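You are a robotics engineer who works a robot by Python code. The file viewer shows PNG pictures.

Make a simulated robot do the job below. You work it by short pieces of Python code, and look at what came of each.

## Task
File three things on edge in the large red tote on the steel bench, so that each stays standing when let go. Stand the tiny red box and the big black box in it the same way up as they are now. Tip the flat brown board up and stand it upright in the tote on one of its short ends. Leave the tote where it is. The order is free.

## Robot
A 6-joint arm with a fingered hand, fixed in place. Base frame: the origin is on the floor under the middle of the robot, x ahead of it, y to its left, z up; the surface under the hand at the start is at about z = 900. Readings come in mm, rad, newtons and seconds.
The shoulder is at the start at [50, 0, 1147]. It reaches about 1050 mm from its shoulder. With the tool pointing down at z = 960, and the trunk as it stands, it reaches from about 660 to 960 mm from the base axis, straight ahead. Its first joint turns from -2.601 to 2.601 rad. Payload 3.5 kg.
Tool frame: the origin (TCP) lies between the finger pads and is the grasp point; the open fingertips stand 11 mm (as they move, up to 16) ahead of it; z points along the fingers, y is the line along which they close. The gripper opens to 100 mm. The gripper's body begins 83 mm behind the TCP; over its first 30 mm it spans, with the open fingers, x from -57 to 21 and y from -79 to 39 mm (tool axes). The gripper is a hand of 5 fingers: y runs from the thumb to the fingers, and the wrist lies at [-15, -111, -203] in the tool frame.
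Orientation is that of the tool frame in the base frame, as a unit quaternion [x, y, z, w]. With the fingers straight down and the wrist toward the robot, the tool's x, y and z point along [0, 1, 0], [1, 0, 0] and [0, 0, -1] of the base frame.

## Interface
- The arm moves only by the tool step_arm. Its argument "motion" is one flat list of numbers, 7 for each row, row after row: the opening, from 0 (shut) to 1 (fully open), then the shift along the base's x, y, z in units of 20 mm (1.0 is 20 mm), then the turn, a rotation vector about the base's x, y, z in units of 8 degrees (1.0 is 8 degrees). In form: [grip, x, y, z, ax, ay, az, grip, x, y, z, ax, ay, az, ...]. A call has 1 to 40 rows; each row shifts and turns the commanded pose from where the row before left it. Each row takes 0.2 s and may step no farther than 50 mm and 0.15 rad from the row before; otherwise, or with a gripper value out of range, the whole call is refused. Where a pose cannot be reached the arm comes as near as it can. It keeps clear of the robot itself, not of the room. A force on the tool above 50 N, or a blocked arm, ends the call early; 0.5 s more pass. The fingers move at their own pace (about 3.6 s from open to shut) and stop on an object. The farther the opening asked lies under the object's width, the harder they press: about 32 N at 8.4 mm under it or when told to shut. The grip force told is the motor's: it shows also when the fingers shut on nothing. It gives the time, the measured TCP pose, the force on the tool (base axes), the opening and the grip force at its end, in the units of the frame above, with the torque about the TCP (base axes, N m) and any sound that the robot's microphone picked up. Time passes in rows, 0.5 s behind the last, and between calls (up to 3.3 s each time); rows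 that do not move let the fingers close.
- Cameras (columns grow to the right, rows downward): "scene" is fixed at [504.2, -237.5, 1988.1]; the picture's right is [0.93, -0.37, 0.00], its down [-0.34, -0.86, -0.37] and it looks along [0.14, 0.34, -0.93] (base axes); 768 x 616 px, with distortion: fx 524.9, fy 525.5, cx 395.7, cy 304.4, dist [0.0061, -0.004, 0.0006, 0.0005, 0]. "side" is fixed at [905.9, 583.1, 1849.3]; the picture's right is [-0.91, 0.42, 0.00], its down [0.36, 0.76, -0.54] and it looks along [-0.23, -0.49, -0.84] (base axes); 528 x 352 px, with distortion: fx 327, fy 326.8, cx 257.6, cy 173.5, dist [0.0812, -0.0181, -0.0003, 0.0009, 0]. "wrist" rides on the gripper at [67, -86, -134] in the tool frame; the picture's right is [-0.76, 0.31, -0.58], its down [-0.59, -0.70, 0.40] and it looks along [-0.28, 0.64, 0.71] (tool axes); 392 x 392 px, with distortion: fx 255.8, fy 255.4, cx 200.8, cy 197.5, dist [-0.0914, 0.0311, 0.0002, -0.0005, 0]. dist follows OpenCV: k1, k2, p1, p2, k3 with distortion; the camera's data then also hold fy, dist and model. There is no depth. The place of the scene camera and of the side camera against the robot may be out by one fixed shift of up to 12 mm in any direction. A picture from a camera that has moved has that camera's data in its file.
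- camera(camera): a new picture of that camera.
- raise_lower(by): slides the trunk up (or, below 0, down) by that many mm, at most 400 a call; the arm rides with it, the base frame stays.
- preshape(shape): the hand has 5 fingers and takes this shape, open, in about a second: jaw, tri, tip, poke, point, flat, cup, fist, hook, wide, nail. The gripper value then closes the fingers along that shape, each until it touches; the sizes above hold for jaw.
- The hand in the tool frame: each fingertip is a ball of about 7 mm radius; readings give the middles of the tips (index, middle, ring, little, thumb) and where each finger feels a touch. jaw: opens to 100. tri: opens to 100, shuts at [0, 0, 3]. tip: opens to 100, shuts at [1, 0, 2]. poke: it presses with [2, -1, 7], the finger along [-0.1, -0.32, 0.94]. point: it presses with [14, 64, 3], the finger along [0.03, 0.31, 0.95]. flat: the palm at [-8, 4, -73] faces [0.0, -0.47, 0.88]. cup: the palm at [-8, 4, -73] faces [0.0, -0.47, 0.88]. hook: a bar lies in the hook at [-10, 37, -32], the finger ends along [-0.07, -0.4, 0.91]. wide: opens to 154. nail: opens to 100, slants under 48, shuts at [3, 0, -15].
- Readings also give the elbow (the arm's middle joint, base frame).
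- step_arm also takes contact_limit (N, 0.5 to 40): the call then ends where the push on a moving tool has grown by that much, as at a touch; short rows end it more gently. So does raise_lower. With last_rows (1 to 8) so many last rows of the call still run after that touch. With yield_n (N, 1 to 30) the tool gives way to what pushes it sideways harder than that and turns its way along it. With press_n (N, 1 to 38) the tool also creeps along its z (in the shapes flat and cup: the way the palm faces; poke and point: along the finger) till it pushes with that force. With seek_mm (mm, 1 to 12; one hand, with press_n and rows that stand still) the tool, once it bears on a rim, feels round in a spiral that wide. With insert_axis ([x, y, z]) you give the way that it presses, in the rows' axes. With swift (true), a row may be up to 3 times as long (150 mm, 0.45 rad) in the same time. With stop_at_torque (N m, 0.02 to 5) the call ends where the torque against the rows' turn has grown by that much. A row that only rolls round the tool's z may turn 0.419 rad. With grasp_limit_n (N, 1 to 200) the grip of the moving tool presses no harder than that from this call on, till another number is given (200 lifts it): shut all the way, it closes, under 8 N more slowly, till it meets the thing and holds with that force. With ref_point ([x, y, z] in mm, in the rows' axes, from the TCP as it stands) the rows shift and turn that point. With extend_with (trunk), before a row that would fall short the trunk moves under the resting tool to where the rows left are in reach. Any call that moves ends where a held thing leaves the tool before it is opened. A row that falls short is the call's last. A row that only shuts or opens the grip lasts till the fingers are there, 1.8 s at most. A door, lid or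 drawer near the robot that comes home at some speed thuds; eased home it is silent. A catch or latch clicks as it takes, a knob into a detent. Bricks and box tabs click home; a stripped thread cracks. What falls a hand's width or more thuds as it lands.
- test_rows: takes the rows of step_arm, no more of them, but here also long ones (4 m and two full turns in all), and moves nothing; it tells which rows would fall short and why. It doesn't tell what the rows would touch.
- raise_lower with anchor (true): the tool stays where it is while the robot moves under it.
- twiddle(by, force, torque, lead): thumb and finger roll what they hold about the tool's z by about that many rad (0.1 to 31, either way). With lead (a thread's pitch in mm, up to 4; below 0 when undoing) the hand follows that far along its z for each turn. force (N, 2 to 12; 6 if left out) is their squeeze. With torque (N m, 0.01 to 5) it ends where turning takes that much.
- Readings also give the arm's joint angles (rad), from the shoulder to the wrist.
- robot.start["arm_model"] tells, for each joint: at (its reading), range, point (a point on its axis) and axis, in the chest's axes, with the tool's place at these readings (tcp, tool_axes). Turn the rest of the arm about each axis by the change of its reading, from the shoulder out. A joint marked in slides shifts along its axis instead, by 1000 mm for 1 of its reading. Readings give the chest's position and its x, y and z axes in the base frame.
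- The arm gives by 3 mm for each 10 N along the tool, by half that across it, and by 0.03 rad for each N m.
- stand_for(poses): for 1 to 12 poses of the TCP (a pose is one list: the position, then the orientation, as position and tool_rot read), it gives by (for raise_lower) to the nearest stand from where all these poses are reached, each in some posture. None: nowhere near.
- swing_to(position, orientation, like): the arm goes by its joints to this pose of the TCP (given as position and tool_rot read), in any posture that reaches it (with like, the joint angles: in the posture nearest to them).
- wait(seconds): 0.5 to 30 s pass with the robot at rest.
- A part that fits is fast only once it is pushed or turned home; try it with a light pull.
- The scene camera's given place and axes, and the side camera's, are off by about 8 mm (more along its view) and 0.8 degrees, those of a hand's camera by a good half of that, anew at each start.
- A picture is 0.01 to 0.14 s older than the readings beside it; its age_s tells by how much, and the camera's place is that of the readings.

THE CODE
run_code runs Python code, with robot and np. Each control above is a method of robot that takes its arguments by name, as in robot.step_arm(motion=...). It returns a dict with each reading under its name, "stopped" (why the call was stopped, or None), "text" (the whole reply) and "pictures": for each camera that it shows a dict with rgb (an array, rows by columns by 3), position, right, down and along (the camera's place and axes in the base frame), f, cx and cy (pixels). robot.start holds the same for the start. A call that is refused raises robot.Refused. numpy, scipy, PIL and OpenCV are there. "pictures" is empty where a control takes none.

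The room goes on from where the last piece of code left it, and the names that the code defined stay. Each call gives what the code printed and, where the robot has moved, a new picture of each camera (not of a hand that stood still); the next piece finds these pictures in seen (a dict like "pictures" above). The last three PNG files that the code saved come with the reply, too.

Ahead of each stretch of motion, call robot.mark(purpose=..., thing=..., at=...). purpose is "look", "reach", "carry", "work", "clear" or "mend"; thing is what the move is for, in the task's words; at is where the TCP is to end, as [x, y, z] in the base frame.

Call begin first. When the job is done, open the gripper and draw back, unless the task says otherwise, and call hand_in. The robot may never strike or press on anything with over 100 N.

Request:
begin()

```text
The code runs in /workdir/runs/start0.
clock: 0.0
position: [601.6, 436.3, 1356.3]
tool_rot: [0.708, 0.707, 0.0, 0.0]
force: [0.1, -0.2, -0.5]
moment: [-0.01, 0.03, 0.03]
opening: 99.7
grip_force: 0.1
shape: jaw
fingertips: [[5.3, 54.6, 0.1], [-10.9, 57.4, 4.1], [-27.9, 57.4, -0.6], [-43.3, 53.4, -20.7], [-0.2, -57.6, 3.4]]
joint angles: [-0.761, 2.168, 0.0, 0.257, -0.429, -1.66, 0.611]
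elbow: [432.1, 360.9, 1505.0]
trunk travel left (down, up): [-642.0, 68.0]
chest position: [-1.1, 1.3, 1145.9]
chest axes: [[1.0, -0.0004, 0.0008], [0.0004, 1.0, -0.0016], [-0.0008, 0.0016, 1.0]]
at 0 s; pictures: scene, wrist, side
```

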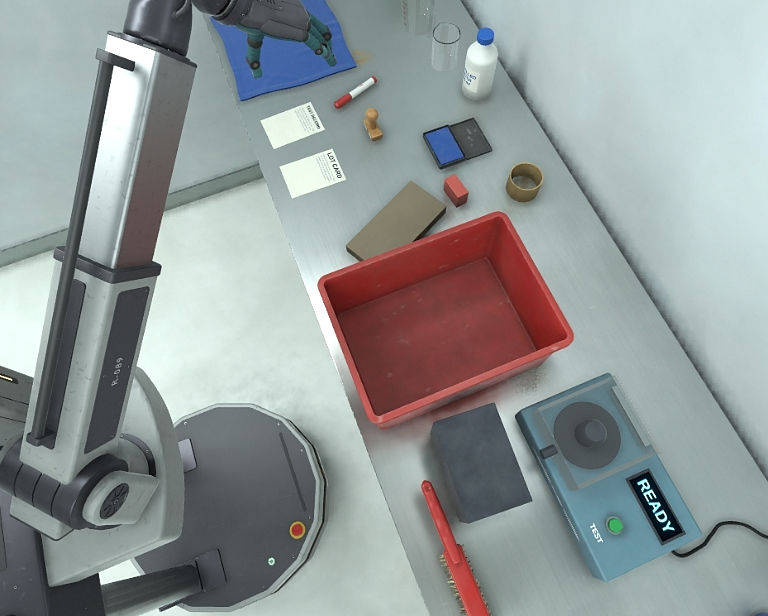

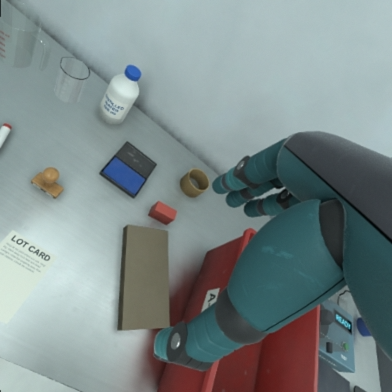

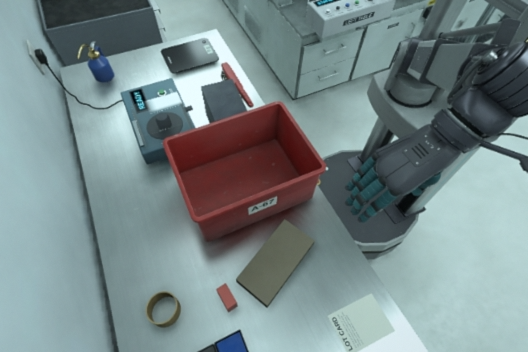

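```python
import numpy as np, cv2, json
from PIL import Image
S=robot.start
print(S.keys())
for k,v in S.items():
    if k!='pictures': print(k, v)
for c,p in S['pictures'].items():
    print(c,{k:(v if k!='rgb' else v.shape) for k,v in p.items()})
P0=S['pictures']
def crop(p,box,s,name):
    im=Image.fromarray(p['rgb']).crop(box)
    im=im.resize((im.width*s,im.height*s),Image.BICUBIC); im.save(name)
crop(P0['scene'],(310,150,590,440),4,'a.png')
crop(P0['scene'],(400,370,580,560),5,'b.png')
crop(P0['side'],(140,60,350,340),4,'c.png')
```

```text
dict_keys(['stopped', 'text', 'clock', 'position', 'tool_rot', 'force', 'moment', 'opening', 'grip_force', 'shape', 'fingertips', 'joint angles', 'elbow', 'trunk travel left (down, up)', 'chest position', 'chest axes', 'pictures', 'arm_model'])
stopped None
text clock: 0.0
position: [601.6, 436.3, 1356.3]
tool_rot: [0.708, 0.707, 0.0, 0.0]
force: [0.1, -0.2, -0.5]
moment: [-0.01, 0.03, 0.03]
opening: 99.7
grip_force: 0.1
shape: jaw
fingertips: [[5.3, 54.6, 0.1], [-10.9, 57.4, 4.1], [-27.9, 57.4, -0.6], [-43.3, 53.4, -20.7], [-0.2, -57.6, 3.4]]
joint angles: [-0.761, 2.168, 0.0, 0.257, -0.429, -1.66, 0.611]
elbow: [432.1, 360.9, 1505.0]
trunk travel left (down, up): [-642.0, 68.0]
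chest position: [-1.1, 1.3, 1145.9]
chest axes: [[1.0, -0.0004, 0.0008], [0.0004, 1.0, -0.0016], [-0.0008, 0.0016, 1.0]]
clock 0.0
position [601.6, 436.3, 1356.3]
tool_rot [0.708, 0.707, 0.0, 0.0]
force [0.1, -0.2, -0.5]
moment [-0.01, 0.03, 0.03]
opening 99.7
grip_force 0.1
shape jaw
fingertips [[5.3, 54.6, 0.1], [-10.9, 57.4, 4.1], [-27.9, 57.4, -0.6], [-43.3, 53.4, -20.7], [-0.2, -57.6, 3.4]]
joint angles [-0.761, 2.168, 0.0, 0.257, -0.429, -1.66, 0.611]
elbow [432.1, 360.9, 1505.0]
trunk travel left (down, up) [-642.0, 68.0]
chest position [-1.1, 1.3, 1145.9]
chest axes [[1.0, -0.0004, 0.0008], [0.0004, 1.0, -0.0016], [-0.0008, 0.0016, 1.0]]
arm_model {'at': [-0.76044, 2.16822, 0.0, 0.25569, -0.429, -1.65946, 0.61052], 'range': [[-2.56563, 2.56563], [0.66323, 2.40855], [0.0, 0.0], [0.0, 0.33161], [-2.86234, 2.86234], [-2.00713, 2.00713], [-3.00197, 3.00197]], 'point': [[50.9, -1.6, -129.7], [51.0, -1.8, 0.3], [266.8, 203.0, 202.9], [432.1, 359.9, 358.1], [432.1, 359.9, 358.1], [492.1, 416.8, 414.4], [531.2, 416.9, 362.4]], 'axis': [[-0.0008, 0.0016, -1.0], [0.6892, -0.7246, -0.0017], [0.0, 0.0, 0.0], [0.5996, 0.569, 0.5629], [0.5996, 0.569, 0.5629], [0.4575, -0.8207, 0.3422], [0.601, 0.0017, -0.7993]], 'slides': [False, False, False, True, False, False, False], 'tcp': [603.1, 432.3, 211.4], 'tool_axes': [[0.0009, 1.0, 0.0028], [1.0, -0.0008, -0.001], [-0.001, 0.0028, -1.0]]}
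scene {'position': array([ 504.2, -237.5, 1988.1]), 'right': array([ 0.9291, -0.3699,  0.    ]), 'down': array([-0.3438, -0.8633, -0.3695]), 'along': array([ 0.1367,  0.3432, -0.9292]), 'f': 524.9, 'cx': 395.7, 'cy': 304.4, 'fy': 525.5, 'dist': array([ 0.0061, -0.004 ,  0.0006,  0.0005,  0.    ]), 'model': 'radial', 'age_s': 0.088, 'rgb': (616, 768, 3)}
wrist {'position': array([ 516. ,  502. , 1490.8]), 'right': array([ 0.3052, -0.7572,  0.5775]), 'down': array([-0.7035, -0.588 , -0.3992]), 'along': array([ 0.6419, -0.2844, -0.7121]), 'f': 255.8, 'cx': 200.8, 'cy': 197.5, 'fy': 255.4, 'dist': array([-0.0914,  0.0311,  0.0002, -0.0005,  0.    ]), 'model': 'radial', 'age_s': 0.052, 'rgb': (392, 392, 3)}
side {'position': array([ 905.9,  583.1, 1849.3]), 'right': array([-0.9055,  0.4244,  0.    ]), 'down': array([ 0.3565,  0.7606, -0.5426]), 'along': array([-0.2303, -0.4913, -0.84  ]), 'f': 327.0, 'cx': 257.6, 'cy': 173.5, 'fy': 326.8, 'dist': array([ 0.0812, -0.0181, -0.0003,  0.0009,  0.    ]), 'model': 'radial', 'age_s': 0.041, 'rgb': (352, 528, 3)}
at 0 s; pictures: a.png, b.png, c.png
```

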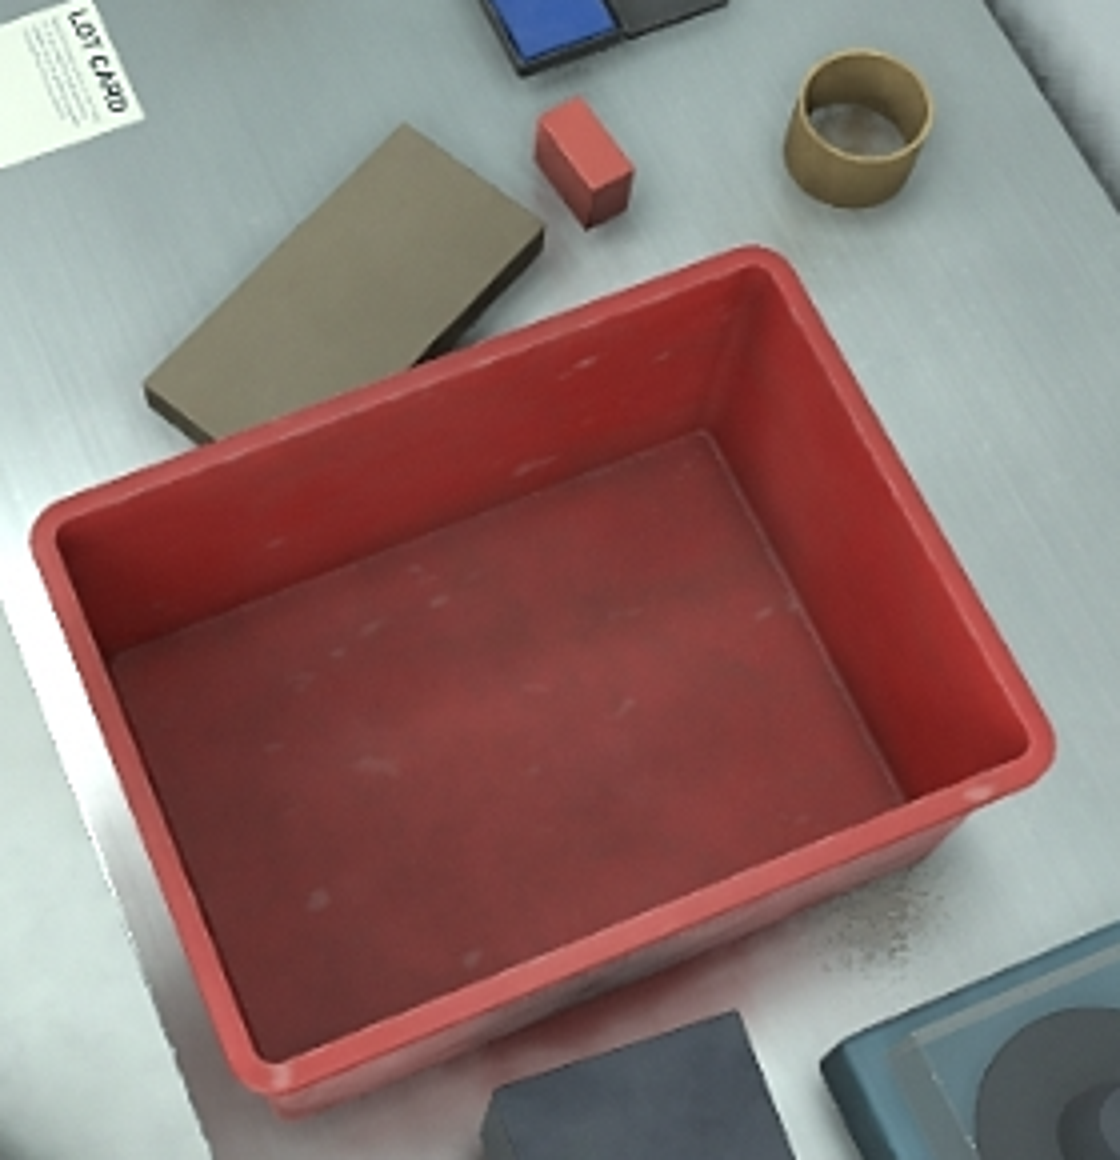

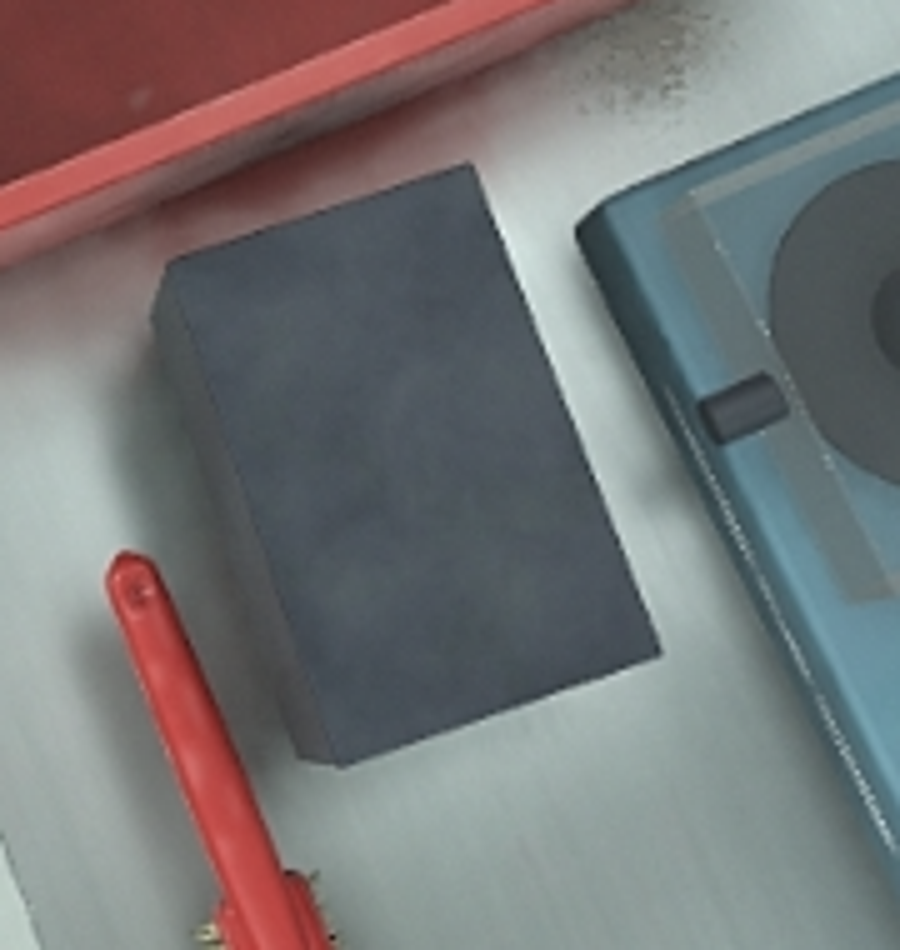

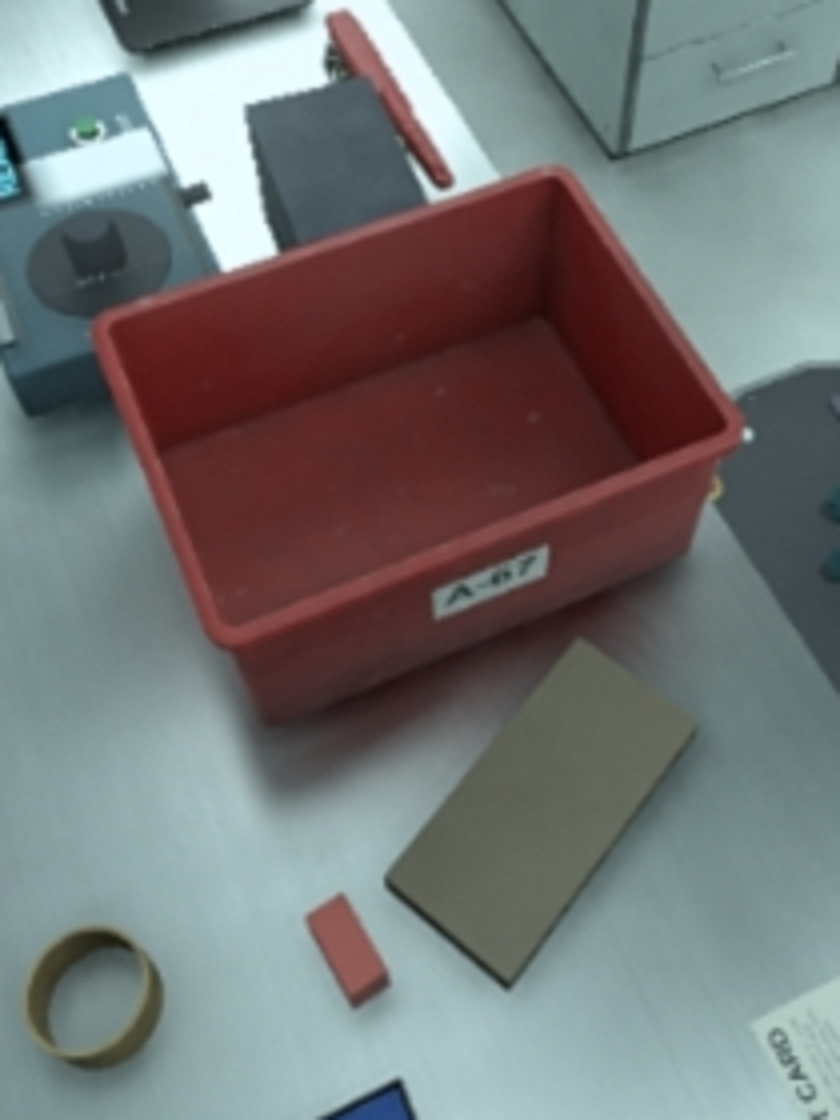

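```python
def avg(c,n=6):
    ps=[robot.camera(camera=c)['pictures'][c] for _ in range(n)]
    p=dict(ps[-1]); p['rgb']=np.mean([q['rgb'].astype(float) for q in ps],0).round().astype(np.uint8); return p
A={c:avg(c) for c in ['scene','side','wrist']}
from PIL import ImageDraw
def crop(p,box,s,name,gam=1.0,pts=None,grid=10):
    a=p['rgb'] if isinstance(p,dict) else p
    a=(255*(a/255.)**gam).astype(np.uint8)
    im=Image.fromarray(a).crop(box)
    im=im.resize((im.width*s,im.height*s),Image.BICUBIC)
    d=ImageDraw.Draw(im)
    if grid:
        for u in range((box[0]//grid+1)*grid,box[2],grid):
            x=(u-box[0]+.5)*s; d.line([x,0,x,8],fill=(255,255,0)); d.text((x-8,9),str(u),fill=(255,255,0))
        for v in range((box[1]//grid+1)*grid,box[3],grid):
            y=(v-box[1]+.5)*s; d.line([0,y,8,y],fill=(255,255,0)); d.text((10,y-5),str(v),fill=(255,255,0))
    if pts is not None:
        for u,v in pts:
            x=(u-box[0]+.5)*s;y=(v-box[1]+.5)*s
            d.ellipse([x-2,y-2,x+2,y+2],outline=(0,255,0))
    if name: im.save(name)
    return im
crop(A['scene'],(335,165,480,275),8,'a.png')
crop(A['side'],(205,210,325,320),8,'b.png')
crop(A['wrist'],(100,180,270,392),6,'c.png')
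```

```text
at 0 s; pictures: a.png, b.png, c.png
```

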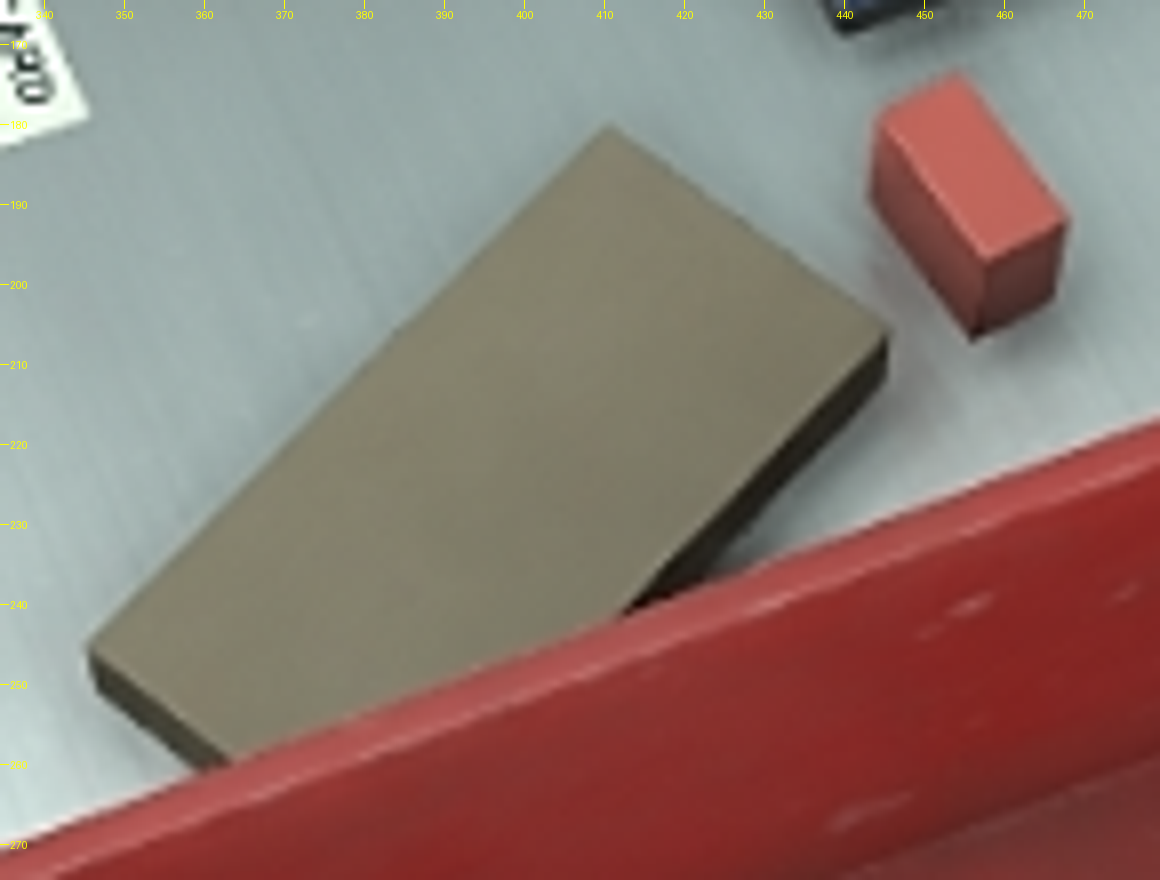

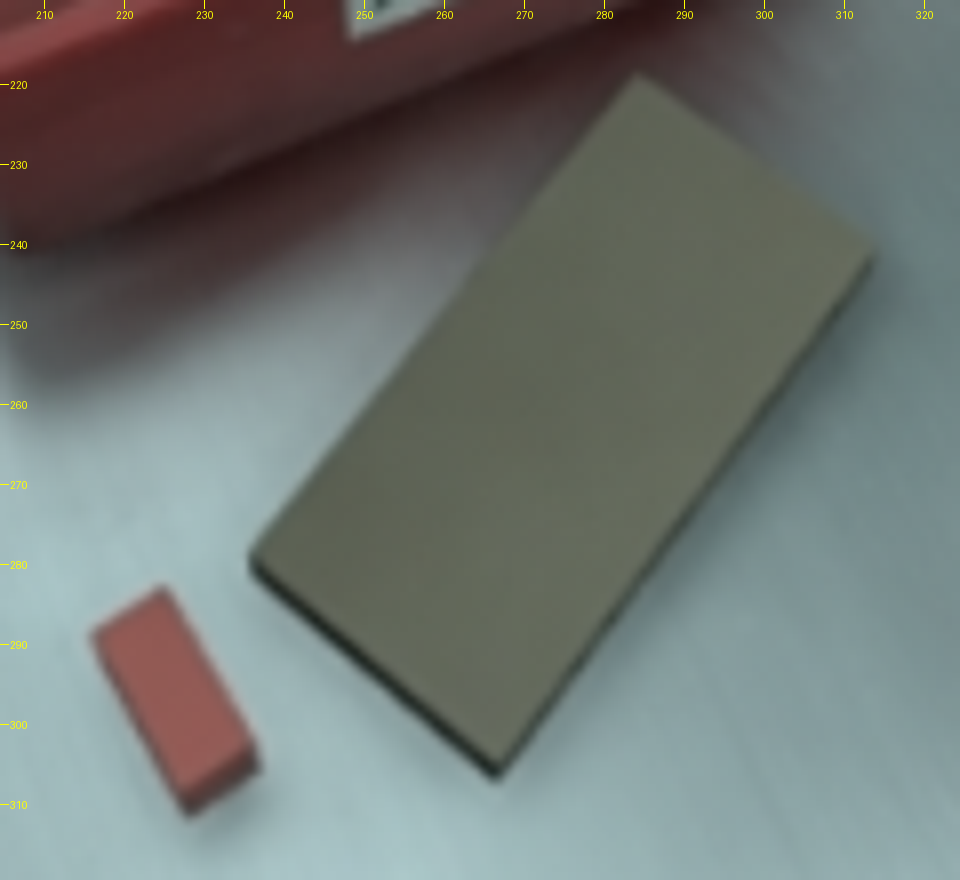

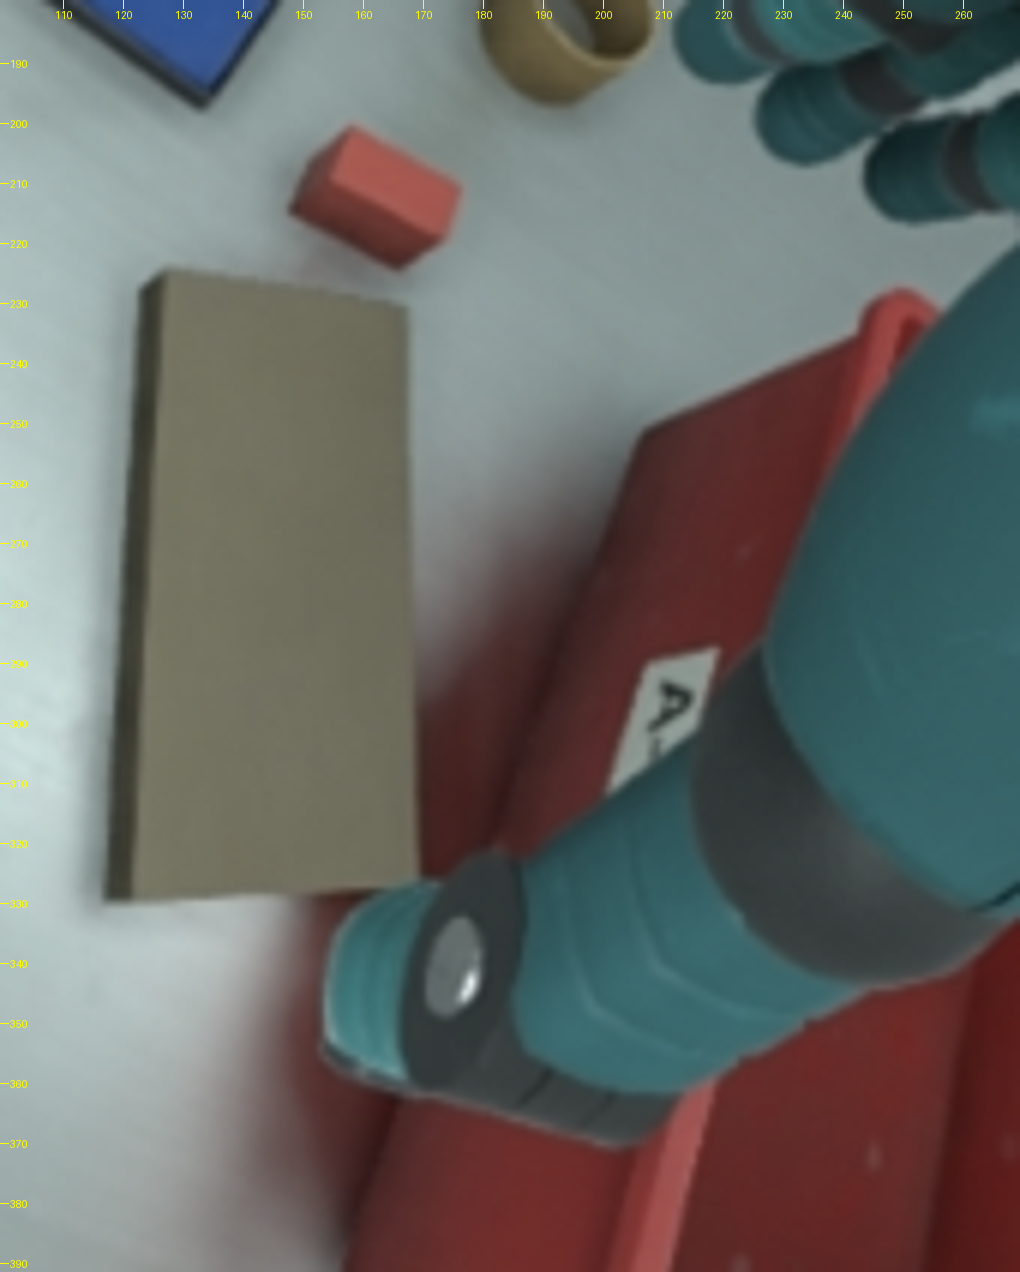

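```python
crop(A['scene'],(230,20,400,210),6,'a.png')
crop(A['side'],(310,140,440,352),6,'b.png')
crop(A['wrist'],(0,50,220,330),4,'c.png')
```

```text
at 0 s; pictures: a.png, b.png, c.png
```

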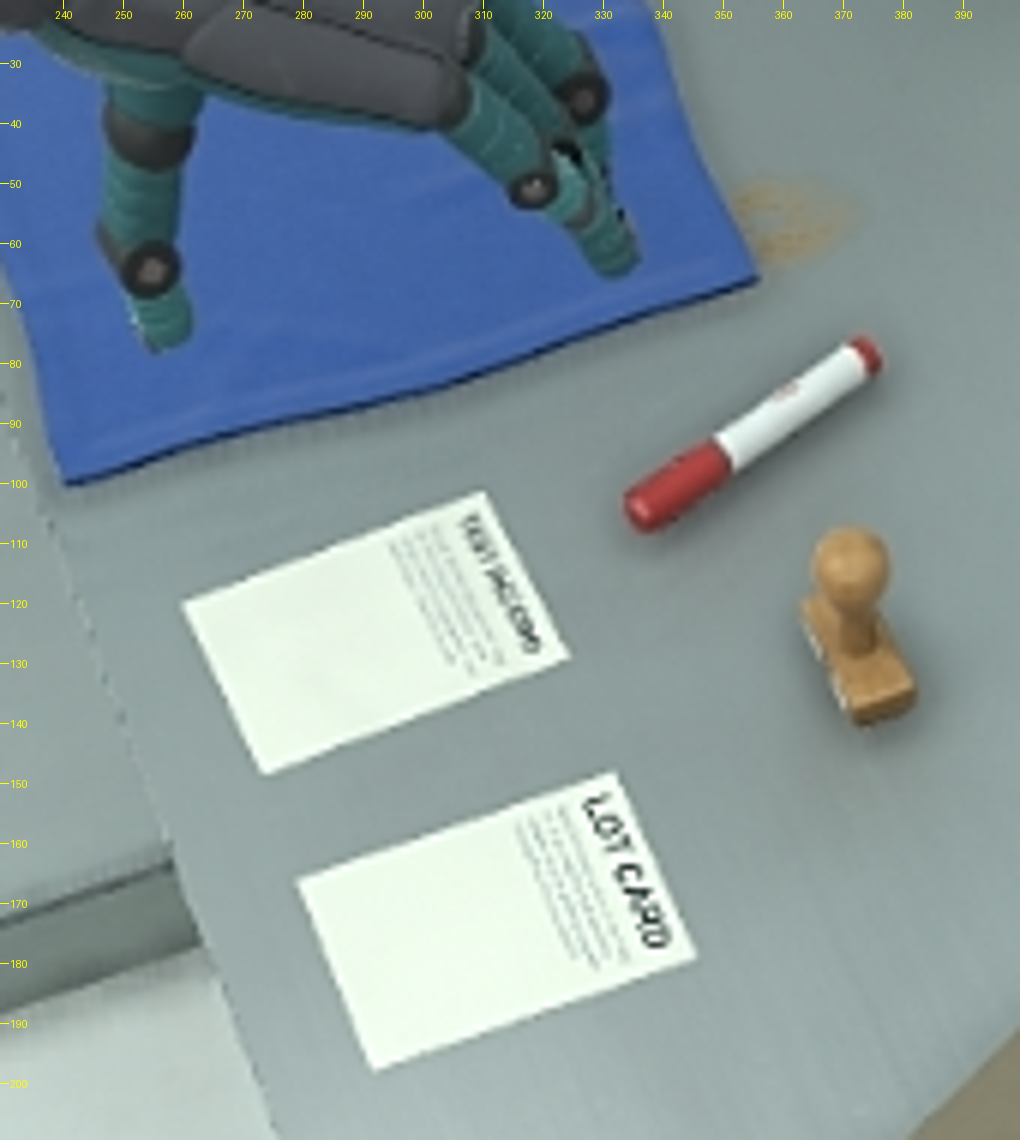

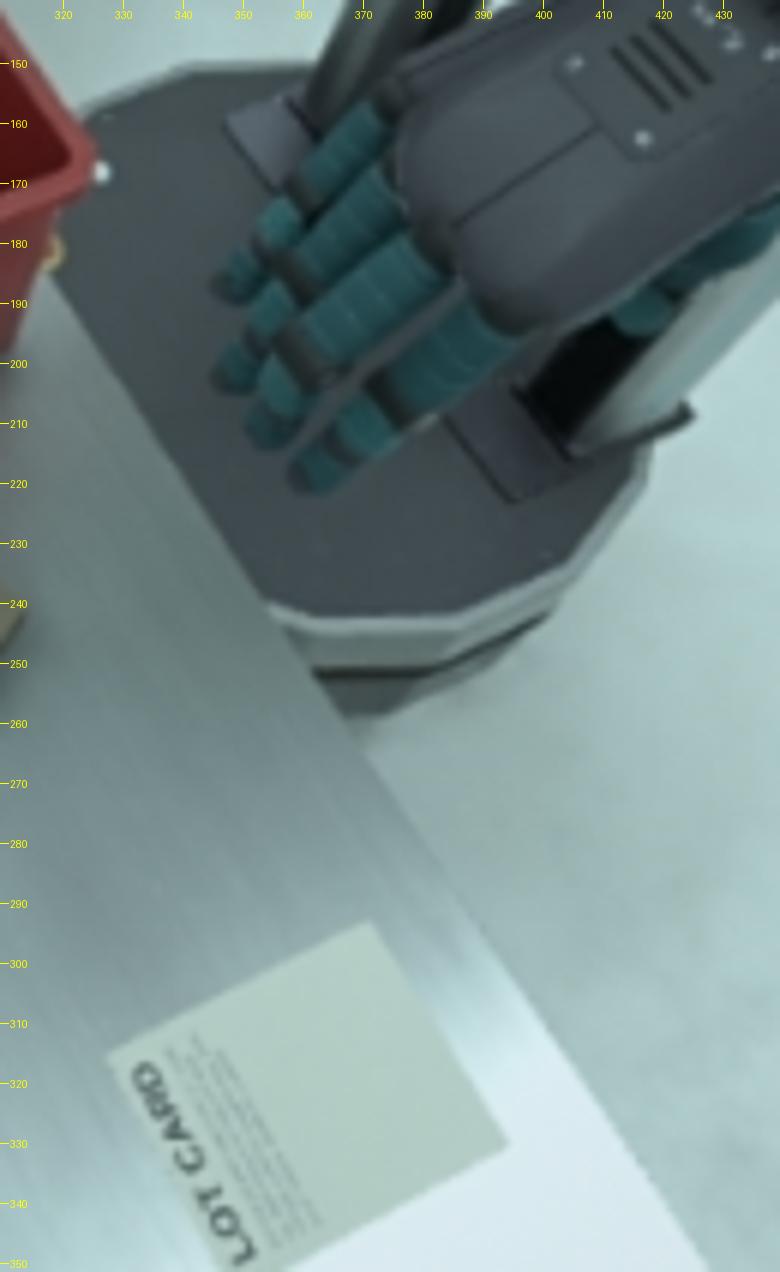

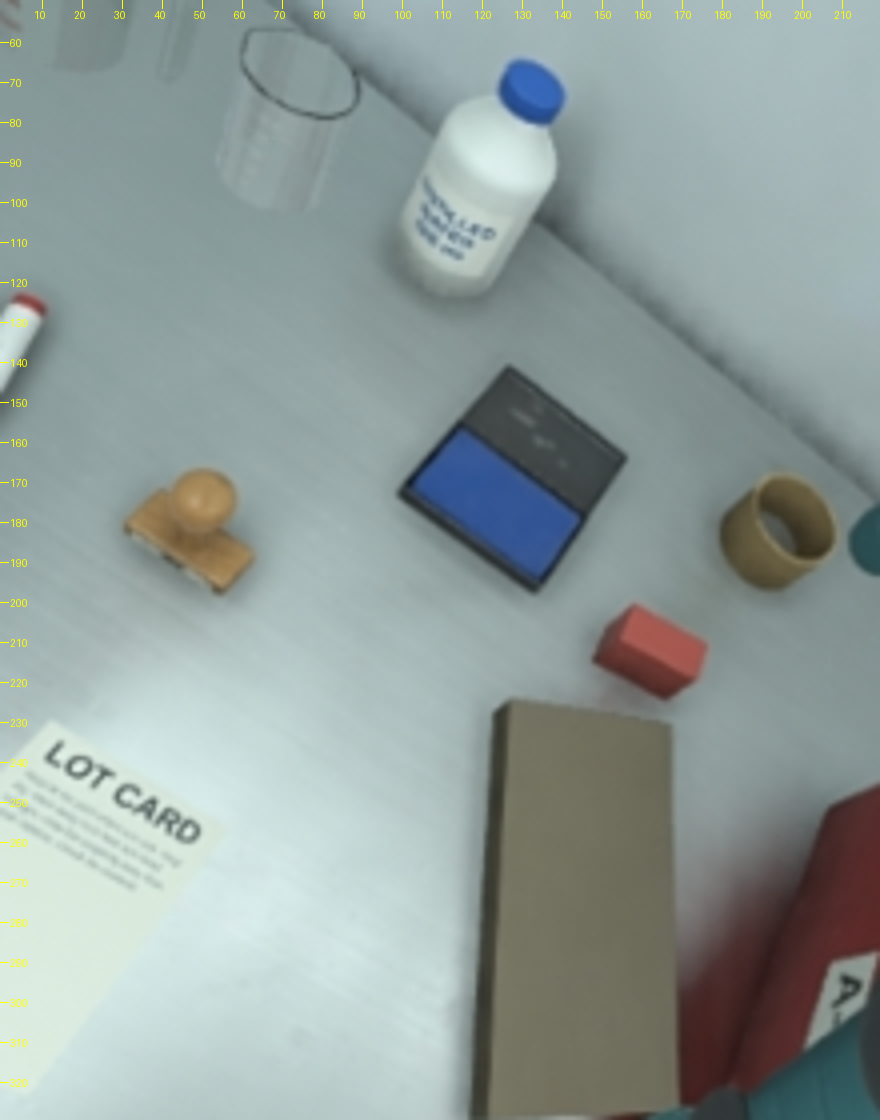

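```python
crop(A['scene'],(410,360,710,600),4,'a.png',gam=0.8)
crop(A['side'],(110,50,270,180),8,'b.png',gam=0.7)
crop(A['wrist'],(290,270,392,392),8,'c.png',gam=0.8)
```

```text
at 0 s; pictures: a.png, b.png, c.png
```

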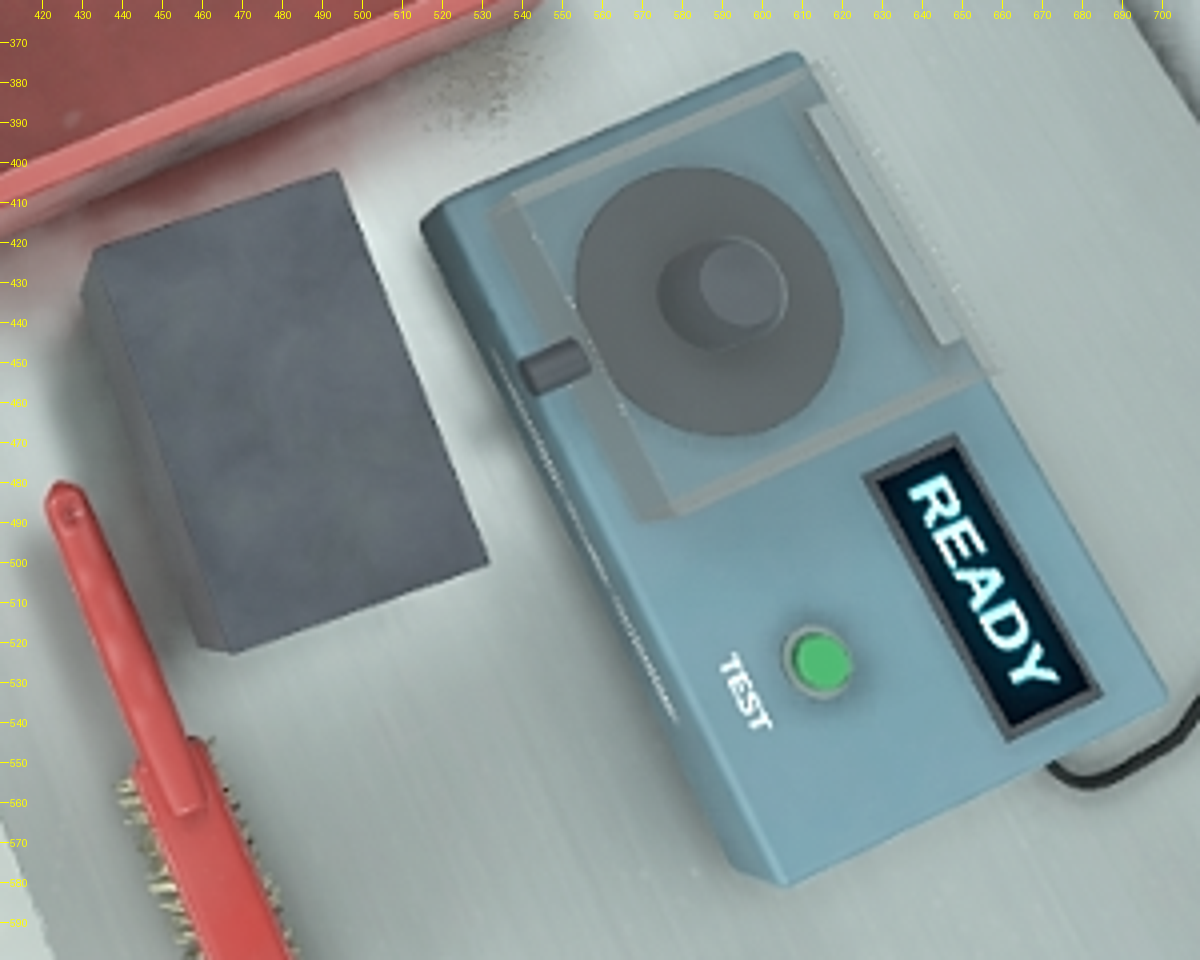

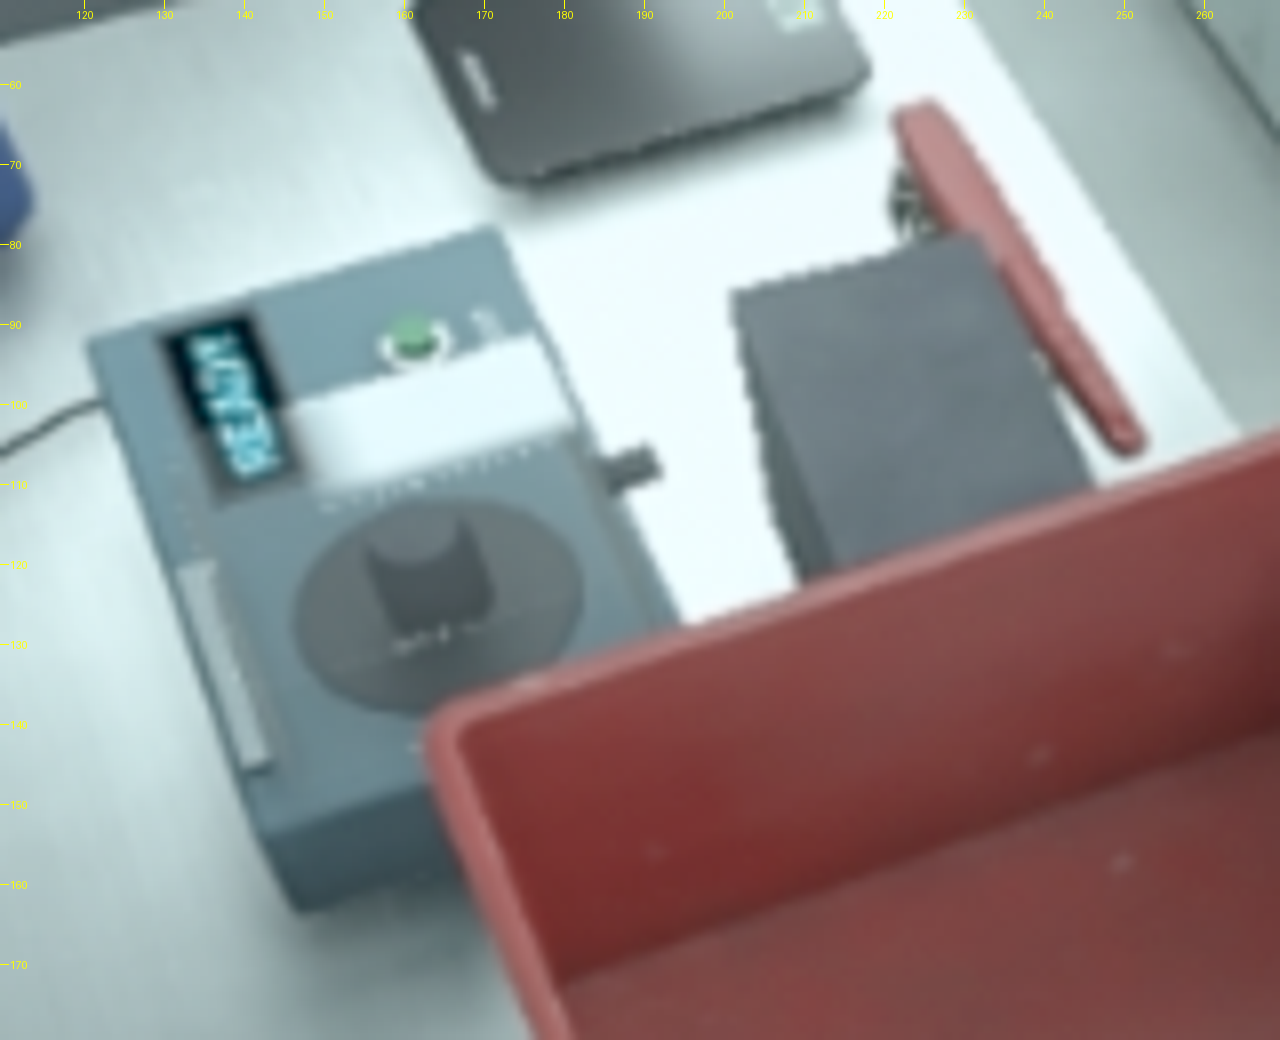

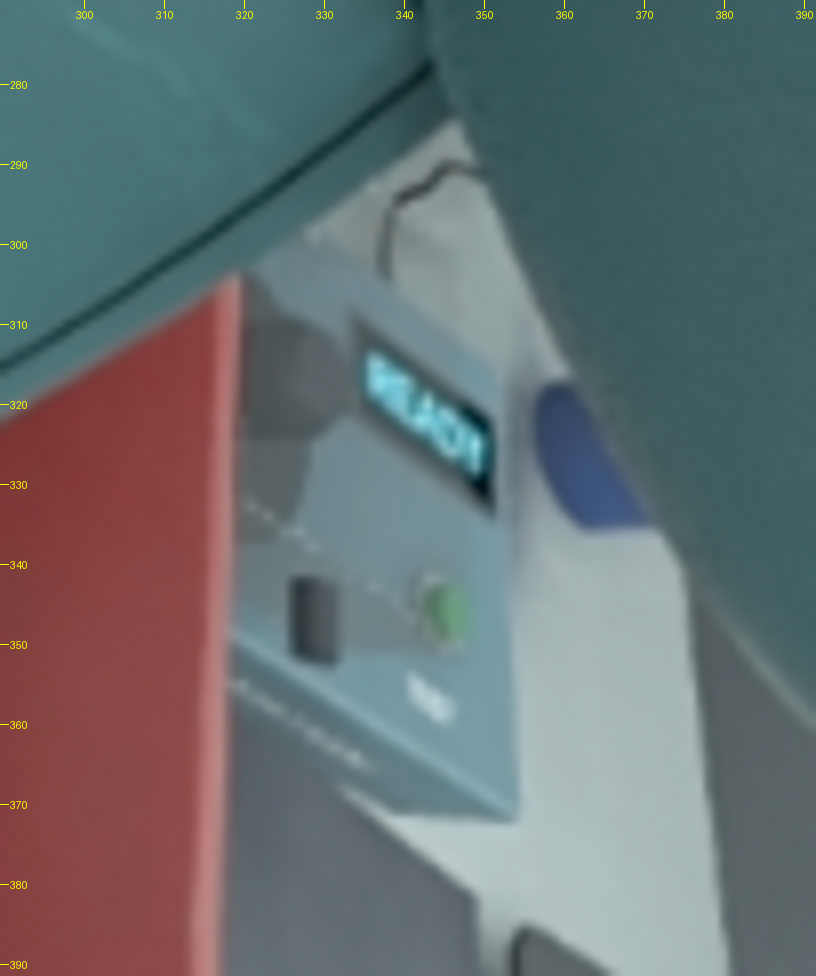

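```python
from scipy.spatial.transform import Rotation as Rot
from scipy.optimize import least_squares
np.set_printoptions(precision=1,suppress=True,linewidth=160)
def camR(p):
    M=np.array([p['right'],p['down'],p['along']]).T
    U,_,V=np.linalg.svd(M); return U@V
def adj(p,d):
    R=camR(p); q=dict(p); q['position']=np.array(p['position'])+R@d[:3]
    R2=R@Rot.from_rotvec(d[3:]).as_matrix(); q['right'],q['down'],q['along']=R2.T; return q
def proj(p,X):
    X=np.atleast_2d(X); R=np.array([p['right'],p['down'],p['along']]).T
    c=(X-p['position'])@R; x=c[:,0]/c[:,2]; y=c[:,1]/c[:,2]
    k1,k2,p1,p2,k3=p['dist']; r=x*x+y*y; f=1+k1*r+k2*r*r+k3*r**3
    xd=x*f+2*p1*x*y+p2*(r+2*x*x); yd=y*f+p1*(r+2*y*y)+2*p2*x*y
    return np.stack([p['f']*xd+p['cx'],p['fy']*yd+p['cy']],1)
def ray(p,uv):
    K=np.array([[p['f'],0,p['cx']],[0,p['fy'],p['cy']],[0,0,1]])
    n=cv2.undistortPoints(np.array([[uv]],float),K,np.array(p['dist'],float))[0,0]
    d=camR(p)@np.array([n[0],n[1],1]); return d/np.linalg.norm(d)
def onz(p,uv,z):
    d=ray(p,uv); return p['position']+d*(z-p['position'][2])/d[2]
def cp(o,s,x,y): return np.array([o[0]+x/s-.5,o[1]+y/s-.5])
obs=[]
views={'scene':('scene',A['scene']),'side':('side',A['side']),'w0':('wrist',A['wrist'])}
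def add(v,o,s,sig=0.5,**k):
    for n,(x,y) in k.items(): obs.append((v,n,cp(o,s,x,y),sig))
add('scene',(335,165),8,B1=(608,124),B2=(890,330),B3=(87,650),B2b=(887,375),B3b=(96,692),R1=(878,112),R2=(957,69),R3=(1071,216),R4=(988,260),R4b=(974,342),R3b=(1055,298),R1b=(867,196))
add('side',(205,210),8,B1=(496,765),B1b=(497,783),B2=(250,553),B3=(878,245),B4=(637,70),R3=(89,634),R4=(164,583),R1=(255,742),R2=(182,795),R2b=(189,819),R1b=(262,769))
add('w0',(100,180),6,B1=(167,267),B1b=(139,288),B2=(407,305),B3=(132,901),B3b=(104,902),B4=(420,886),R2=(353,124),R3=(463,187),R4=(446,238),R1=(329,175),R1b=(288,210),R4b=(400,271))
add('scene',(230,20),6,C1=(615,771),C2=(698,957),C3=(374,1072),C4=(296,880),ST=(851,565))
add('side',(310,140),6,C2=(104,1056),C3=(371,918),C4=(511,1143))
add('w0',(0,50),4,C1=(51,719),C2=(229,825),ST=(204,499))
add('scene',(410,360),4,K1=(339,169),K2=(490,564),K3=(233,655),K4=(94,249),K4b=(80,297),K3b=(197,646),GB=(823,662),D1=(957,432),D2=(1104,693),D3=(1008,743),D4=(861,476),T3=(785,888),T2=(1171,696))
add('side',(110,50),8,K2=(729,291),K3=(975,230),GB=(413,332),D2=(156,322),D3=(256,301),D4=(309,483),D1=(214,505),T3=(496,224),T2=(84,342))
add('w0',(290,270),8,sig=0.8,K2=(479,895),GB=(452,612),T3=(519,821),D3=(495,522),D1=(353,313))
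def tips(r):
    R=Rot.from_quat(r['tool_rot']).as_matrix(); return np.array(r['position'])+np.array(r['fingertips'])@R.T
T0=tips(S)
print(proj(A['scene'],T0),proj(A['side'],T0),proj(A['wrist'],T0))
known=[('scene',T0[4],cp((230,20),6,166,328),1.2),('scene',T0[2],cp((230,20),6,615,255),1.2),
('side',T0[0],cp((310,140),6,312,472),1.),('side',T0[1],cp((310,140),6,267,428),1.),('side',T0[2],cp((310,140),6,233,373),1.),('side',T0[3],cp((310,140),6,232,283),1.)]
onb=['C1','C2','C3','C4']
def BA(zprior=(900,5)):
    names=sorted({n[:-1] if n.endswith('b') else n for _,n,_,_ in obs})
    x0=[0]*18+[900]
    for n in names:
        v,_,uv,_=[o for o in obs if o[1]==n][0]; x0+=list(onz(views[v][1],uv,920))
    ci={'scene':0,'side':1,'wrist':2}
    def un(x):
        cams={v:adj(p,x[6*ci[c]:6*ci[c]+6]) for v,(c,p) in views.items()}
        pts={n:x[19+3*i:22+3*i] for i,n in enumerate(names)}
        return cams,pts
    def res(x):
        cams,pts=un(x); r=[]
        for v,n,uv,s in obs:
            X=np.r_[pts[n[:-1]][:2],x[18]] if n.endswith('b') else pts[n]
            r+=list((proj(cams[v],X)[0]-uv)/s)
        for v,X,uv,s in known: r+=list((proj(cams[v],X)[0]-uv)/s)
        for n in onb: r.append((pts[n][2]-x[18]-.3)/.3)
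        for grp in (['B1','B2','B3','B4'],['R1','R2','R3','R4'],['K1','K2','K3','K4']):
            for n in grp[1:]: r.append((pts[n][2]-pts[grp[0]][2])/.3)
        r+=list(x[:3]/8)+list(x[3:6]/.01)+list(x[6:9]/8)+list(x[9:12]/.01)+list(x[12:15]/3)+list(x[15:18]/.006)+[(x[18]-zprior[0])/zprior[1]]
        return np.array(r)
    o=least_squares(res,np.array(x0,float),x_scale='jac',loss='soft_l1',f_scale=2)
    cams,pts=un(o.x)
    print('rms',np.sqrt(np.mean(o.fun**2)),'bench',o.x[18])
    for i in range(3): print(o.x[6*i:6*i+3],np.degrees(o.x[6*i+3:6*i+6]))
    for i,ob in enumerate(obs+known):
        if np.abs(o.fun[2*i:2*i+2]).max()>2: print('big',ob[0],ob[1],o.fun[2*i:2*i+2])
    return cams,pts,o.x
cams,pts,xx=BA()
for n,p in pts.items(): print(n,p)
for a,b in [('B1','B2'),('B3','B4'),('B1','B3'),('B2','B4'),('R1','R2'),('R3','R4'),('R1','R4'),('R2','R3'),('K1','K2'),('K3','K4'),('K1','K4'),('K2','K3')]:
    d=pts[a]-pts[b]; print(a,b,np.linalg.norm(d).round(1),np.degrees(np.arctan2(d[1],d[0])).round(1))
```

```text
[[327.1  51.3]
 [332.3  59.9]
 [335.5  65.1]
 [335.   62.6]
 [261.   75.2]] [[358.9 216.7]
 [351.1 210.3]
 [346.  200.8]
 [345.6 186.8]
 [411.9 190.1]] [[214.5 185.8]
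 [226.9 197.3]
 [245.2 207. ]
 [275.5 212.4]
 [161.5 334.1]]
rms 0.4628910338201248 bench 902.7738008367558
[ 6.8  2.9 -2.1] [-0.3 -0.5  0.9]
[-4.   1.4  2.1] [ 0.2  0.  -0.3]
[-2.3 -0.9  2.7] [-0.   0.1 -0.1]
big side D4 [3.2 0.3]
B1 [807.9 426.5 930.6]
B2 [856.6 329.8 930.6]
B3 [602.9 323.2 930.6]
B4 [651.6 224.1 930.6]
C1 [670.2 609.8 903.1]
C2 [670.9 510.4 903. ]
C3 [530.2 509.6 903.1]
C4 [530.4 609.5 903.1]
D1 [ 953.  -345.8  976.4]
D2 [ 949.6 -462.2  983.2]
D3 [ 903.8 -465.3  975. ]
D4 [ 906.7 -346.7  968.7]
GB [ 843.4 -405.2  985.1]
K1 [ 730.7 -137.2 1042.7]
K2 [ 715.3 -310.3 1042.7]
K3 [ 600.4 -300.7 1042.7]
K4 [ 614.3 -128.5 1042.8]
R1 [878.1 390.  946.7]
R2 [905.7 393.9 946.7]
R3 [914.9 335.5 946.7]
R4 [886.6 331.2 946.7]
ST [784.8 619.5 964.7]
T2 [ 982.2 -477.3  969.8]
T3 [ 786.2 -478.5  970.7]
B1 B2 108.2 116.7
B3 B4 110.4 116.2
B1 B3 229.6 26.7
B2 B4 230.7 27.3
R1 R2 27.9 -172.1
R3 R4 28.7 8.6
R1 R4 59.4 98.2
R2 R3 59.1 99.0
K1 K2 173.7 84.9
K3 K4 172.8 -94.6
K1 K4 116.7 -4.3
K2 K3 115.3 -4.7
at 0 s; pictures: none, as the robot has not moved
```

```python
def tri(l):
    M=np.zeros((3,3));b=np.zeros(3)
    for p,uv in l:
        d=ray(p,uv);Pm=np.eye(3)-np.outer(d,d);M+=Pm;b+=Pm@p['position']
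    X=np.linalg.solve(M,b)
    return X,[np.linalg.norm(proj(p,X)[0]-uv).round(1) for p,uv in l]
sc,sd=cams['scene'],cams['side']
s_=lambda x,y:cp((310,150),4,x,y); d_=lambda x,y:cp((140,60),4,x,y)
for n,a,b in [('in -x+y',(58,530),(728,425)),('in +x+y',(760,265),(232,628)),('in +x-y',(1030,752),(112,325)),('in -x-y',(272,1063),(560,177)),('floor -x+y',(108,655),None),('floor +x+y',(706,430),None),('floor -x-y',None,(543,317))]:
    if a and b: print(n,tri([(sc,s_(*a)),(sd,d_(*b))]))
    elif a: print(n,onz(sc,s_(*a),907))
    else: print(n,onz(sd,d_(*b),907))
print('floor +x',onz(sc,s_(900,795),907),'floor -y',onz(sd,d_(165,452),907))
print('knob',tri([(sc,cp((410,360),4,528,378)),(sd,cp((110,50),8,655,462))]))
print('brush',tri([(sc,cp((410,360),4,66,495)),(sd,cp((110,50),8,1130,445))]))
print('tester',onz(sc,cp((410,360),4,420,225),903),onz(sc,cp((410,360),4,730,858),903))
print('edge',onz(sc,(263,175),903),onz(sc,(425,600),903),'wall',onz(sc,(555,150),903),onz(sc,(768,485),903))
print('ring',onz(sc,(526,176),950),'bottle',tri([(sc,(486,34)),(cams['w0'],(133,71))]))
def ortho(p,z,x0=450,x1=1150,y0=-550,y1=650,s=1):
    xs=np.arange(x1,x0,-1/s);ys=np.arange(y1,y0,-1/s)
    X,Y=np.meshgrid(xs,ys,indexing='ij'); uv=proj(p,np.c_[X.ravel(),Y.ravel(),np.full(X.size,z)]).astype(np.float32)
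    im=Image.fromarray(cv2.remap(p['rgb'],uv[:,0].reshape(X.shape),uv[:,1].reshape(X.shape),cv2.INTER_CUBIC))
    d=ImageDraw.Draw(im)
    for x in range(int(np.ceil(x0/50)*50),x1,50): d.line([0,(x1-x)*s,10,(x1-x)*s],fill='yellow'); d.text((12,(x1-x)*s-5),str(x),fill='yellow')
    for y in range(int(np.ceil(y0/50)*50),y1,50): d.line([(y1-y)*s,0,(y1-y)*s,10],fill='yellow'); d.text(((y1-y)*s-8,12),str(y),fill='yellow')
    return im
ortho(sc,1075).save('a.png'); ortho(sd,1075).save('b.png'); ortho(sc,905).save('c.png')
```

```text
in -x+y (array([ 525. ,  184.2, 1084.2]), [np.float64(0.2), np.float64(0.2)])
in +x+y (array([ 894.1,  185.8, 1081.7]), [np.float64(0.4), np.float64(0.3)])
in +x-y (array([ 893.1,  -87. , 1080.5]), [np.float64(0.6), np.float64(0.4)])
in -x-y (array([ 524.1,  -84.4, 1081.3]), [np.float64(1.8), np.float64(1.0)])
floor -x+y [528.9 185.9 907. ]
floor +x+y [892.3 182.8 907. ]
floor -x-y [527.1 -82.8 907. ]
floor +x [892.3 -52.2 907. ] floor -y [887.1 -85.  907. ]
knob (array([ 773.3, -250.1, 1017.1]), [np.float64(0.3), np.float64(0.2)])
brush (array([ 565.4, -215.6,  972.6]), [np.float64(0.1), np.float64(0.0)])
tester [ 788.8 -163.   903. ] [ 788.  -474.1  903. ]
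edge [485.9 600.1 903. ] [ 487.4 -396.6  903. ] wall [1182.3  385.5  903. ] [1179.5 -467.9  903. ]
ring [1055.6  319.7  950. ] bottle (array([1088.2,  640.6, 1072.6]), [np.float64(0.1), np.float64(0.1)])
at 0 s; pictures: a.png, b.png, c.png
```

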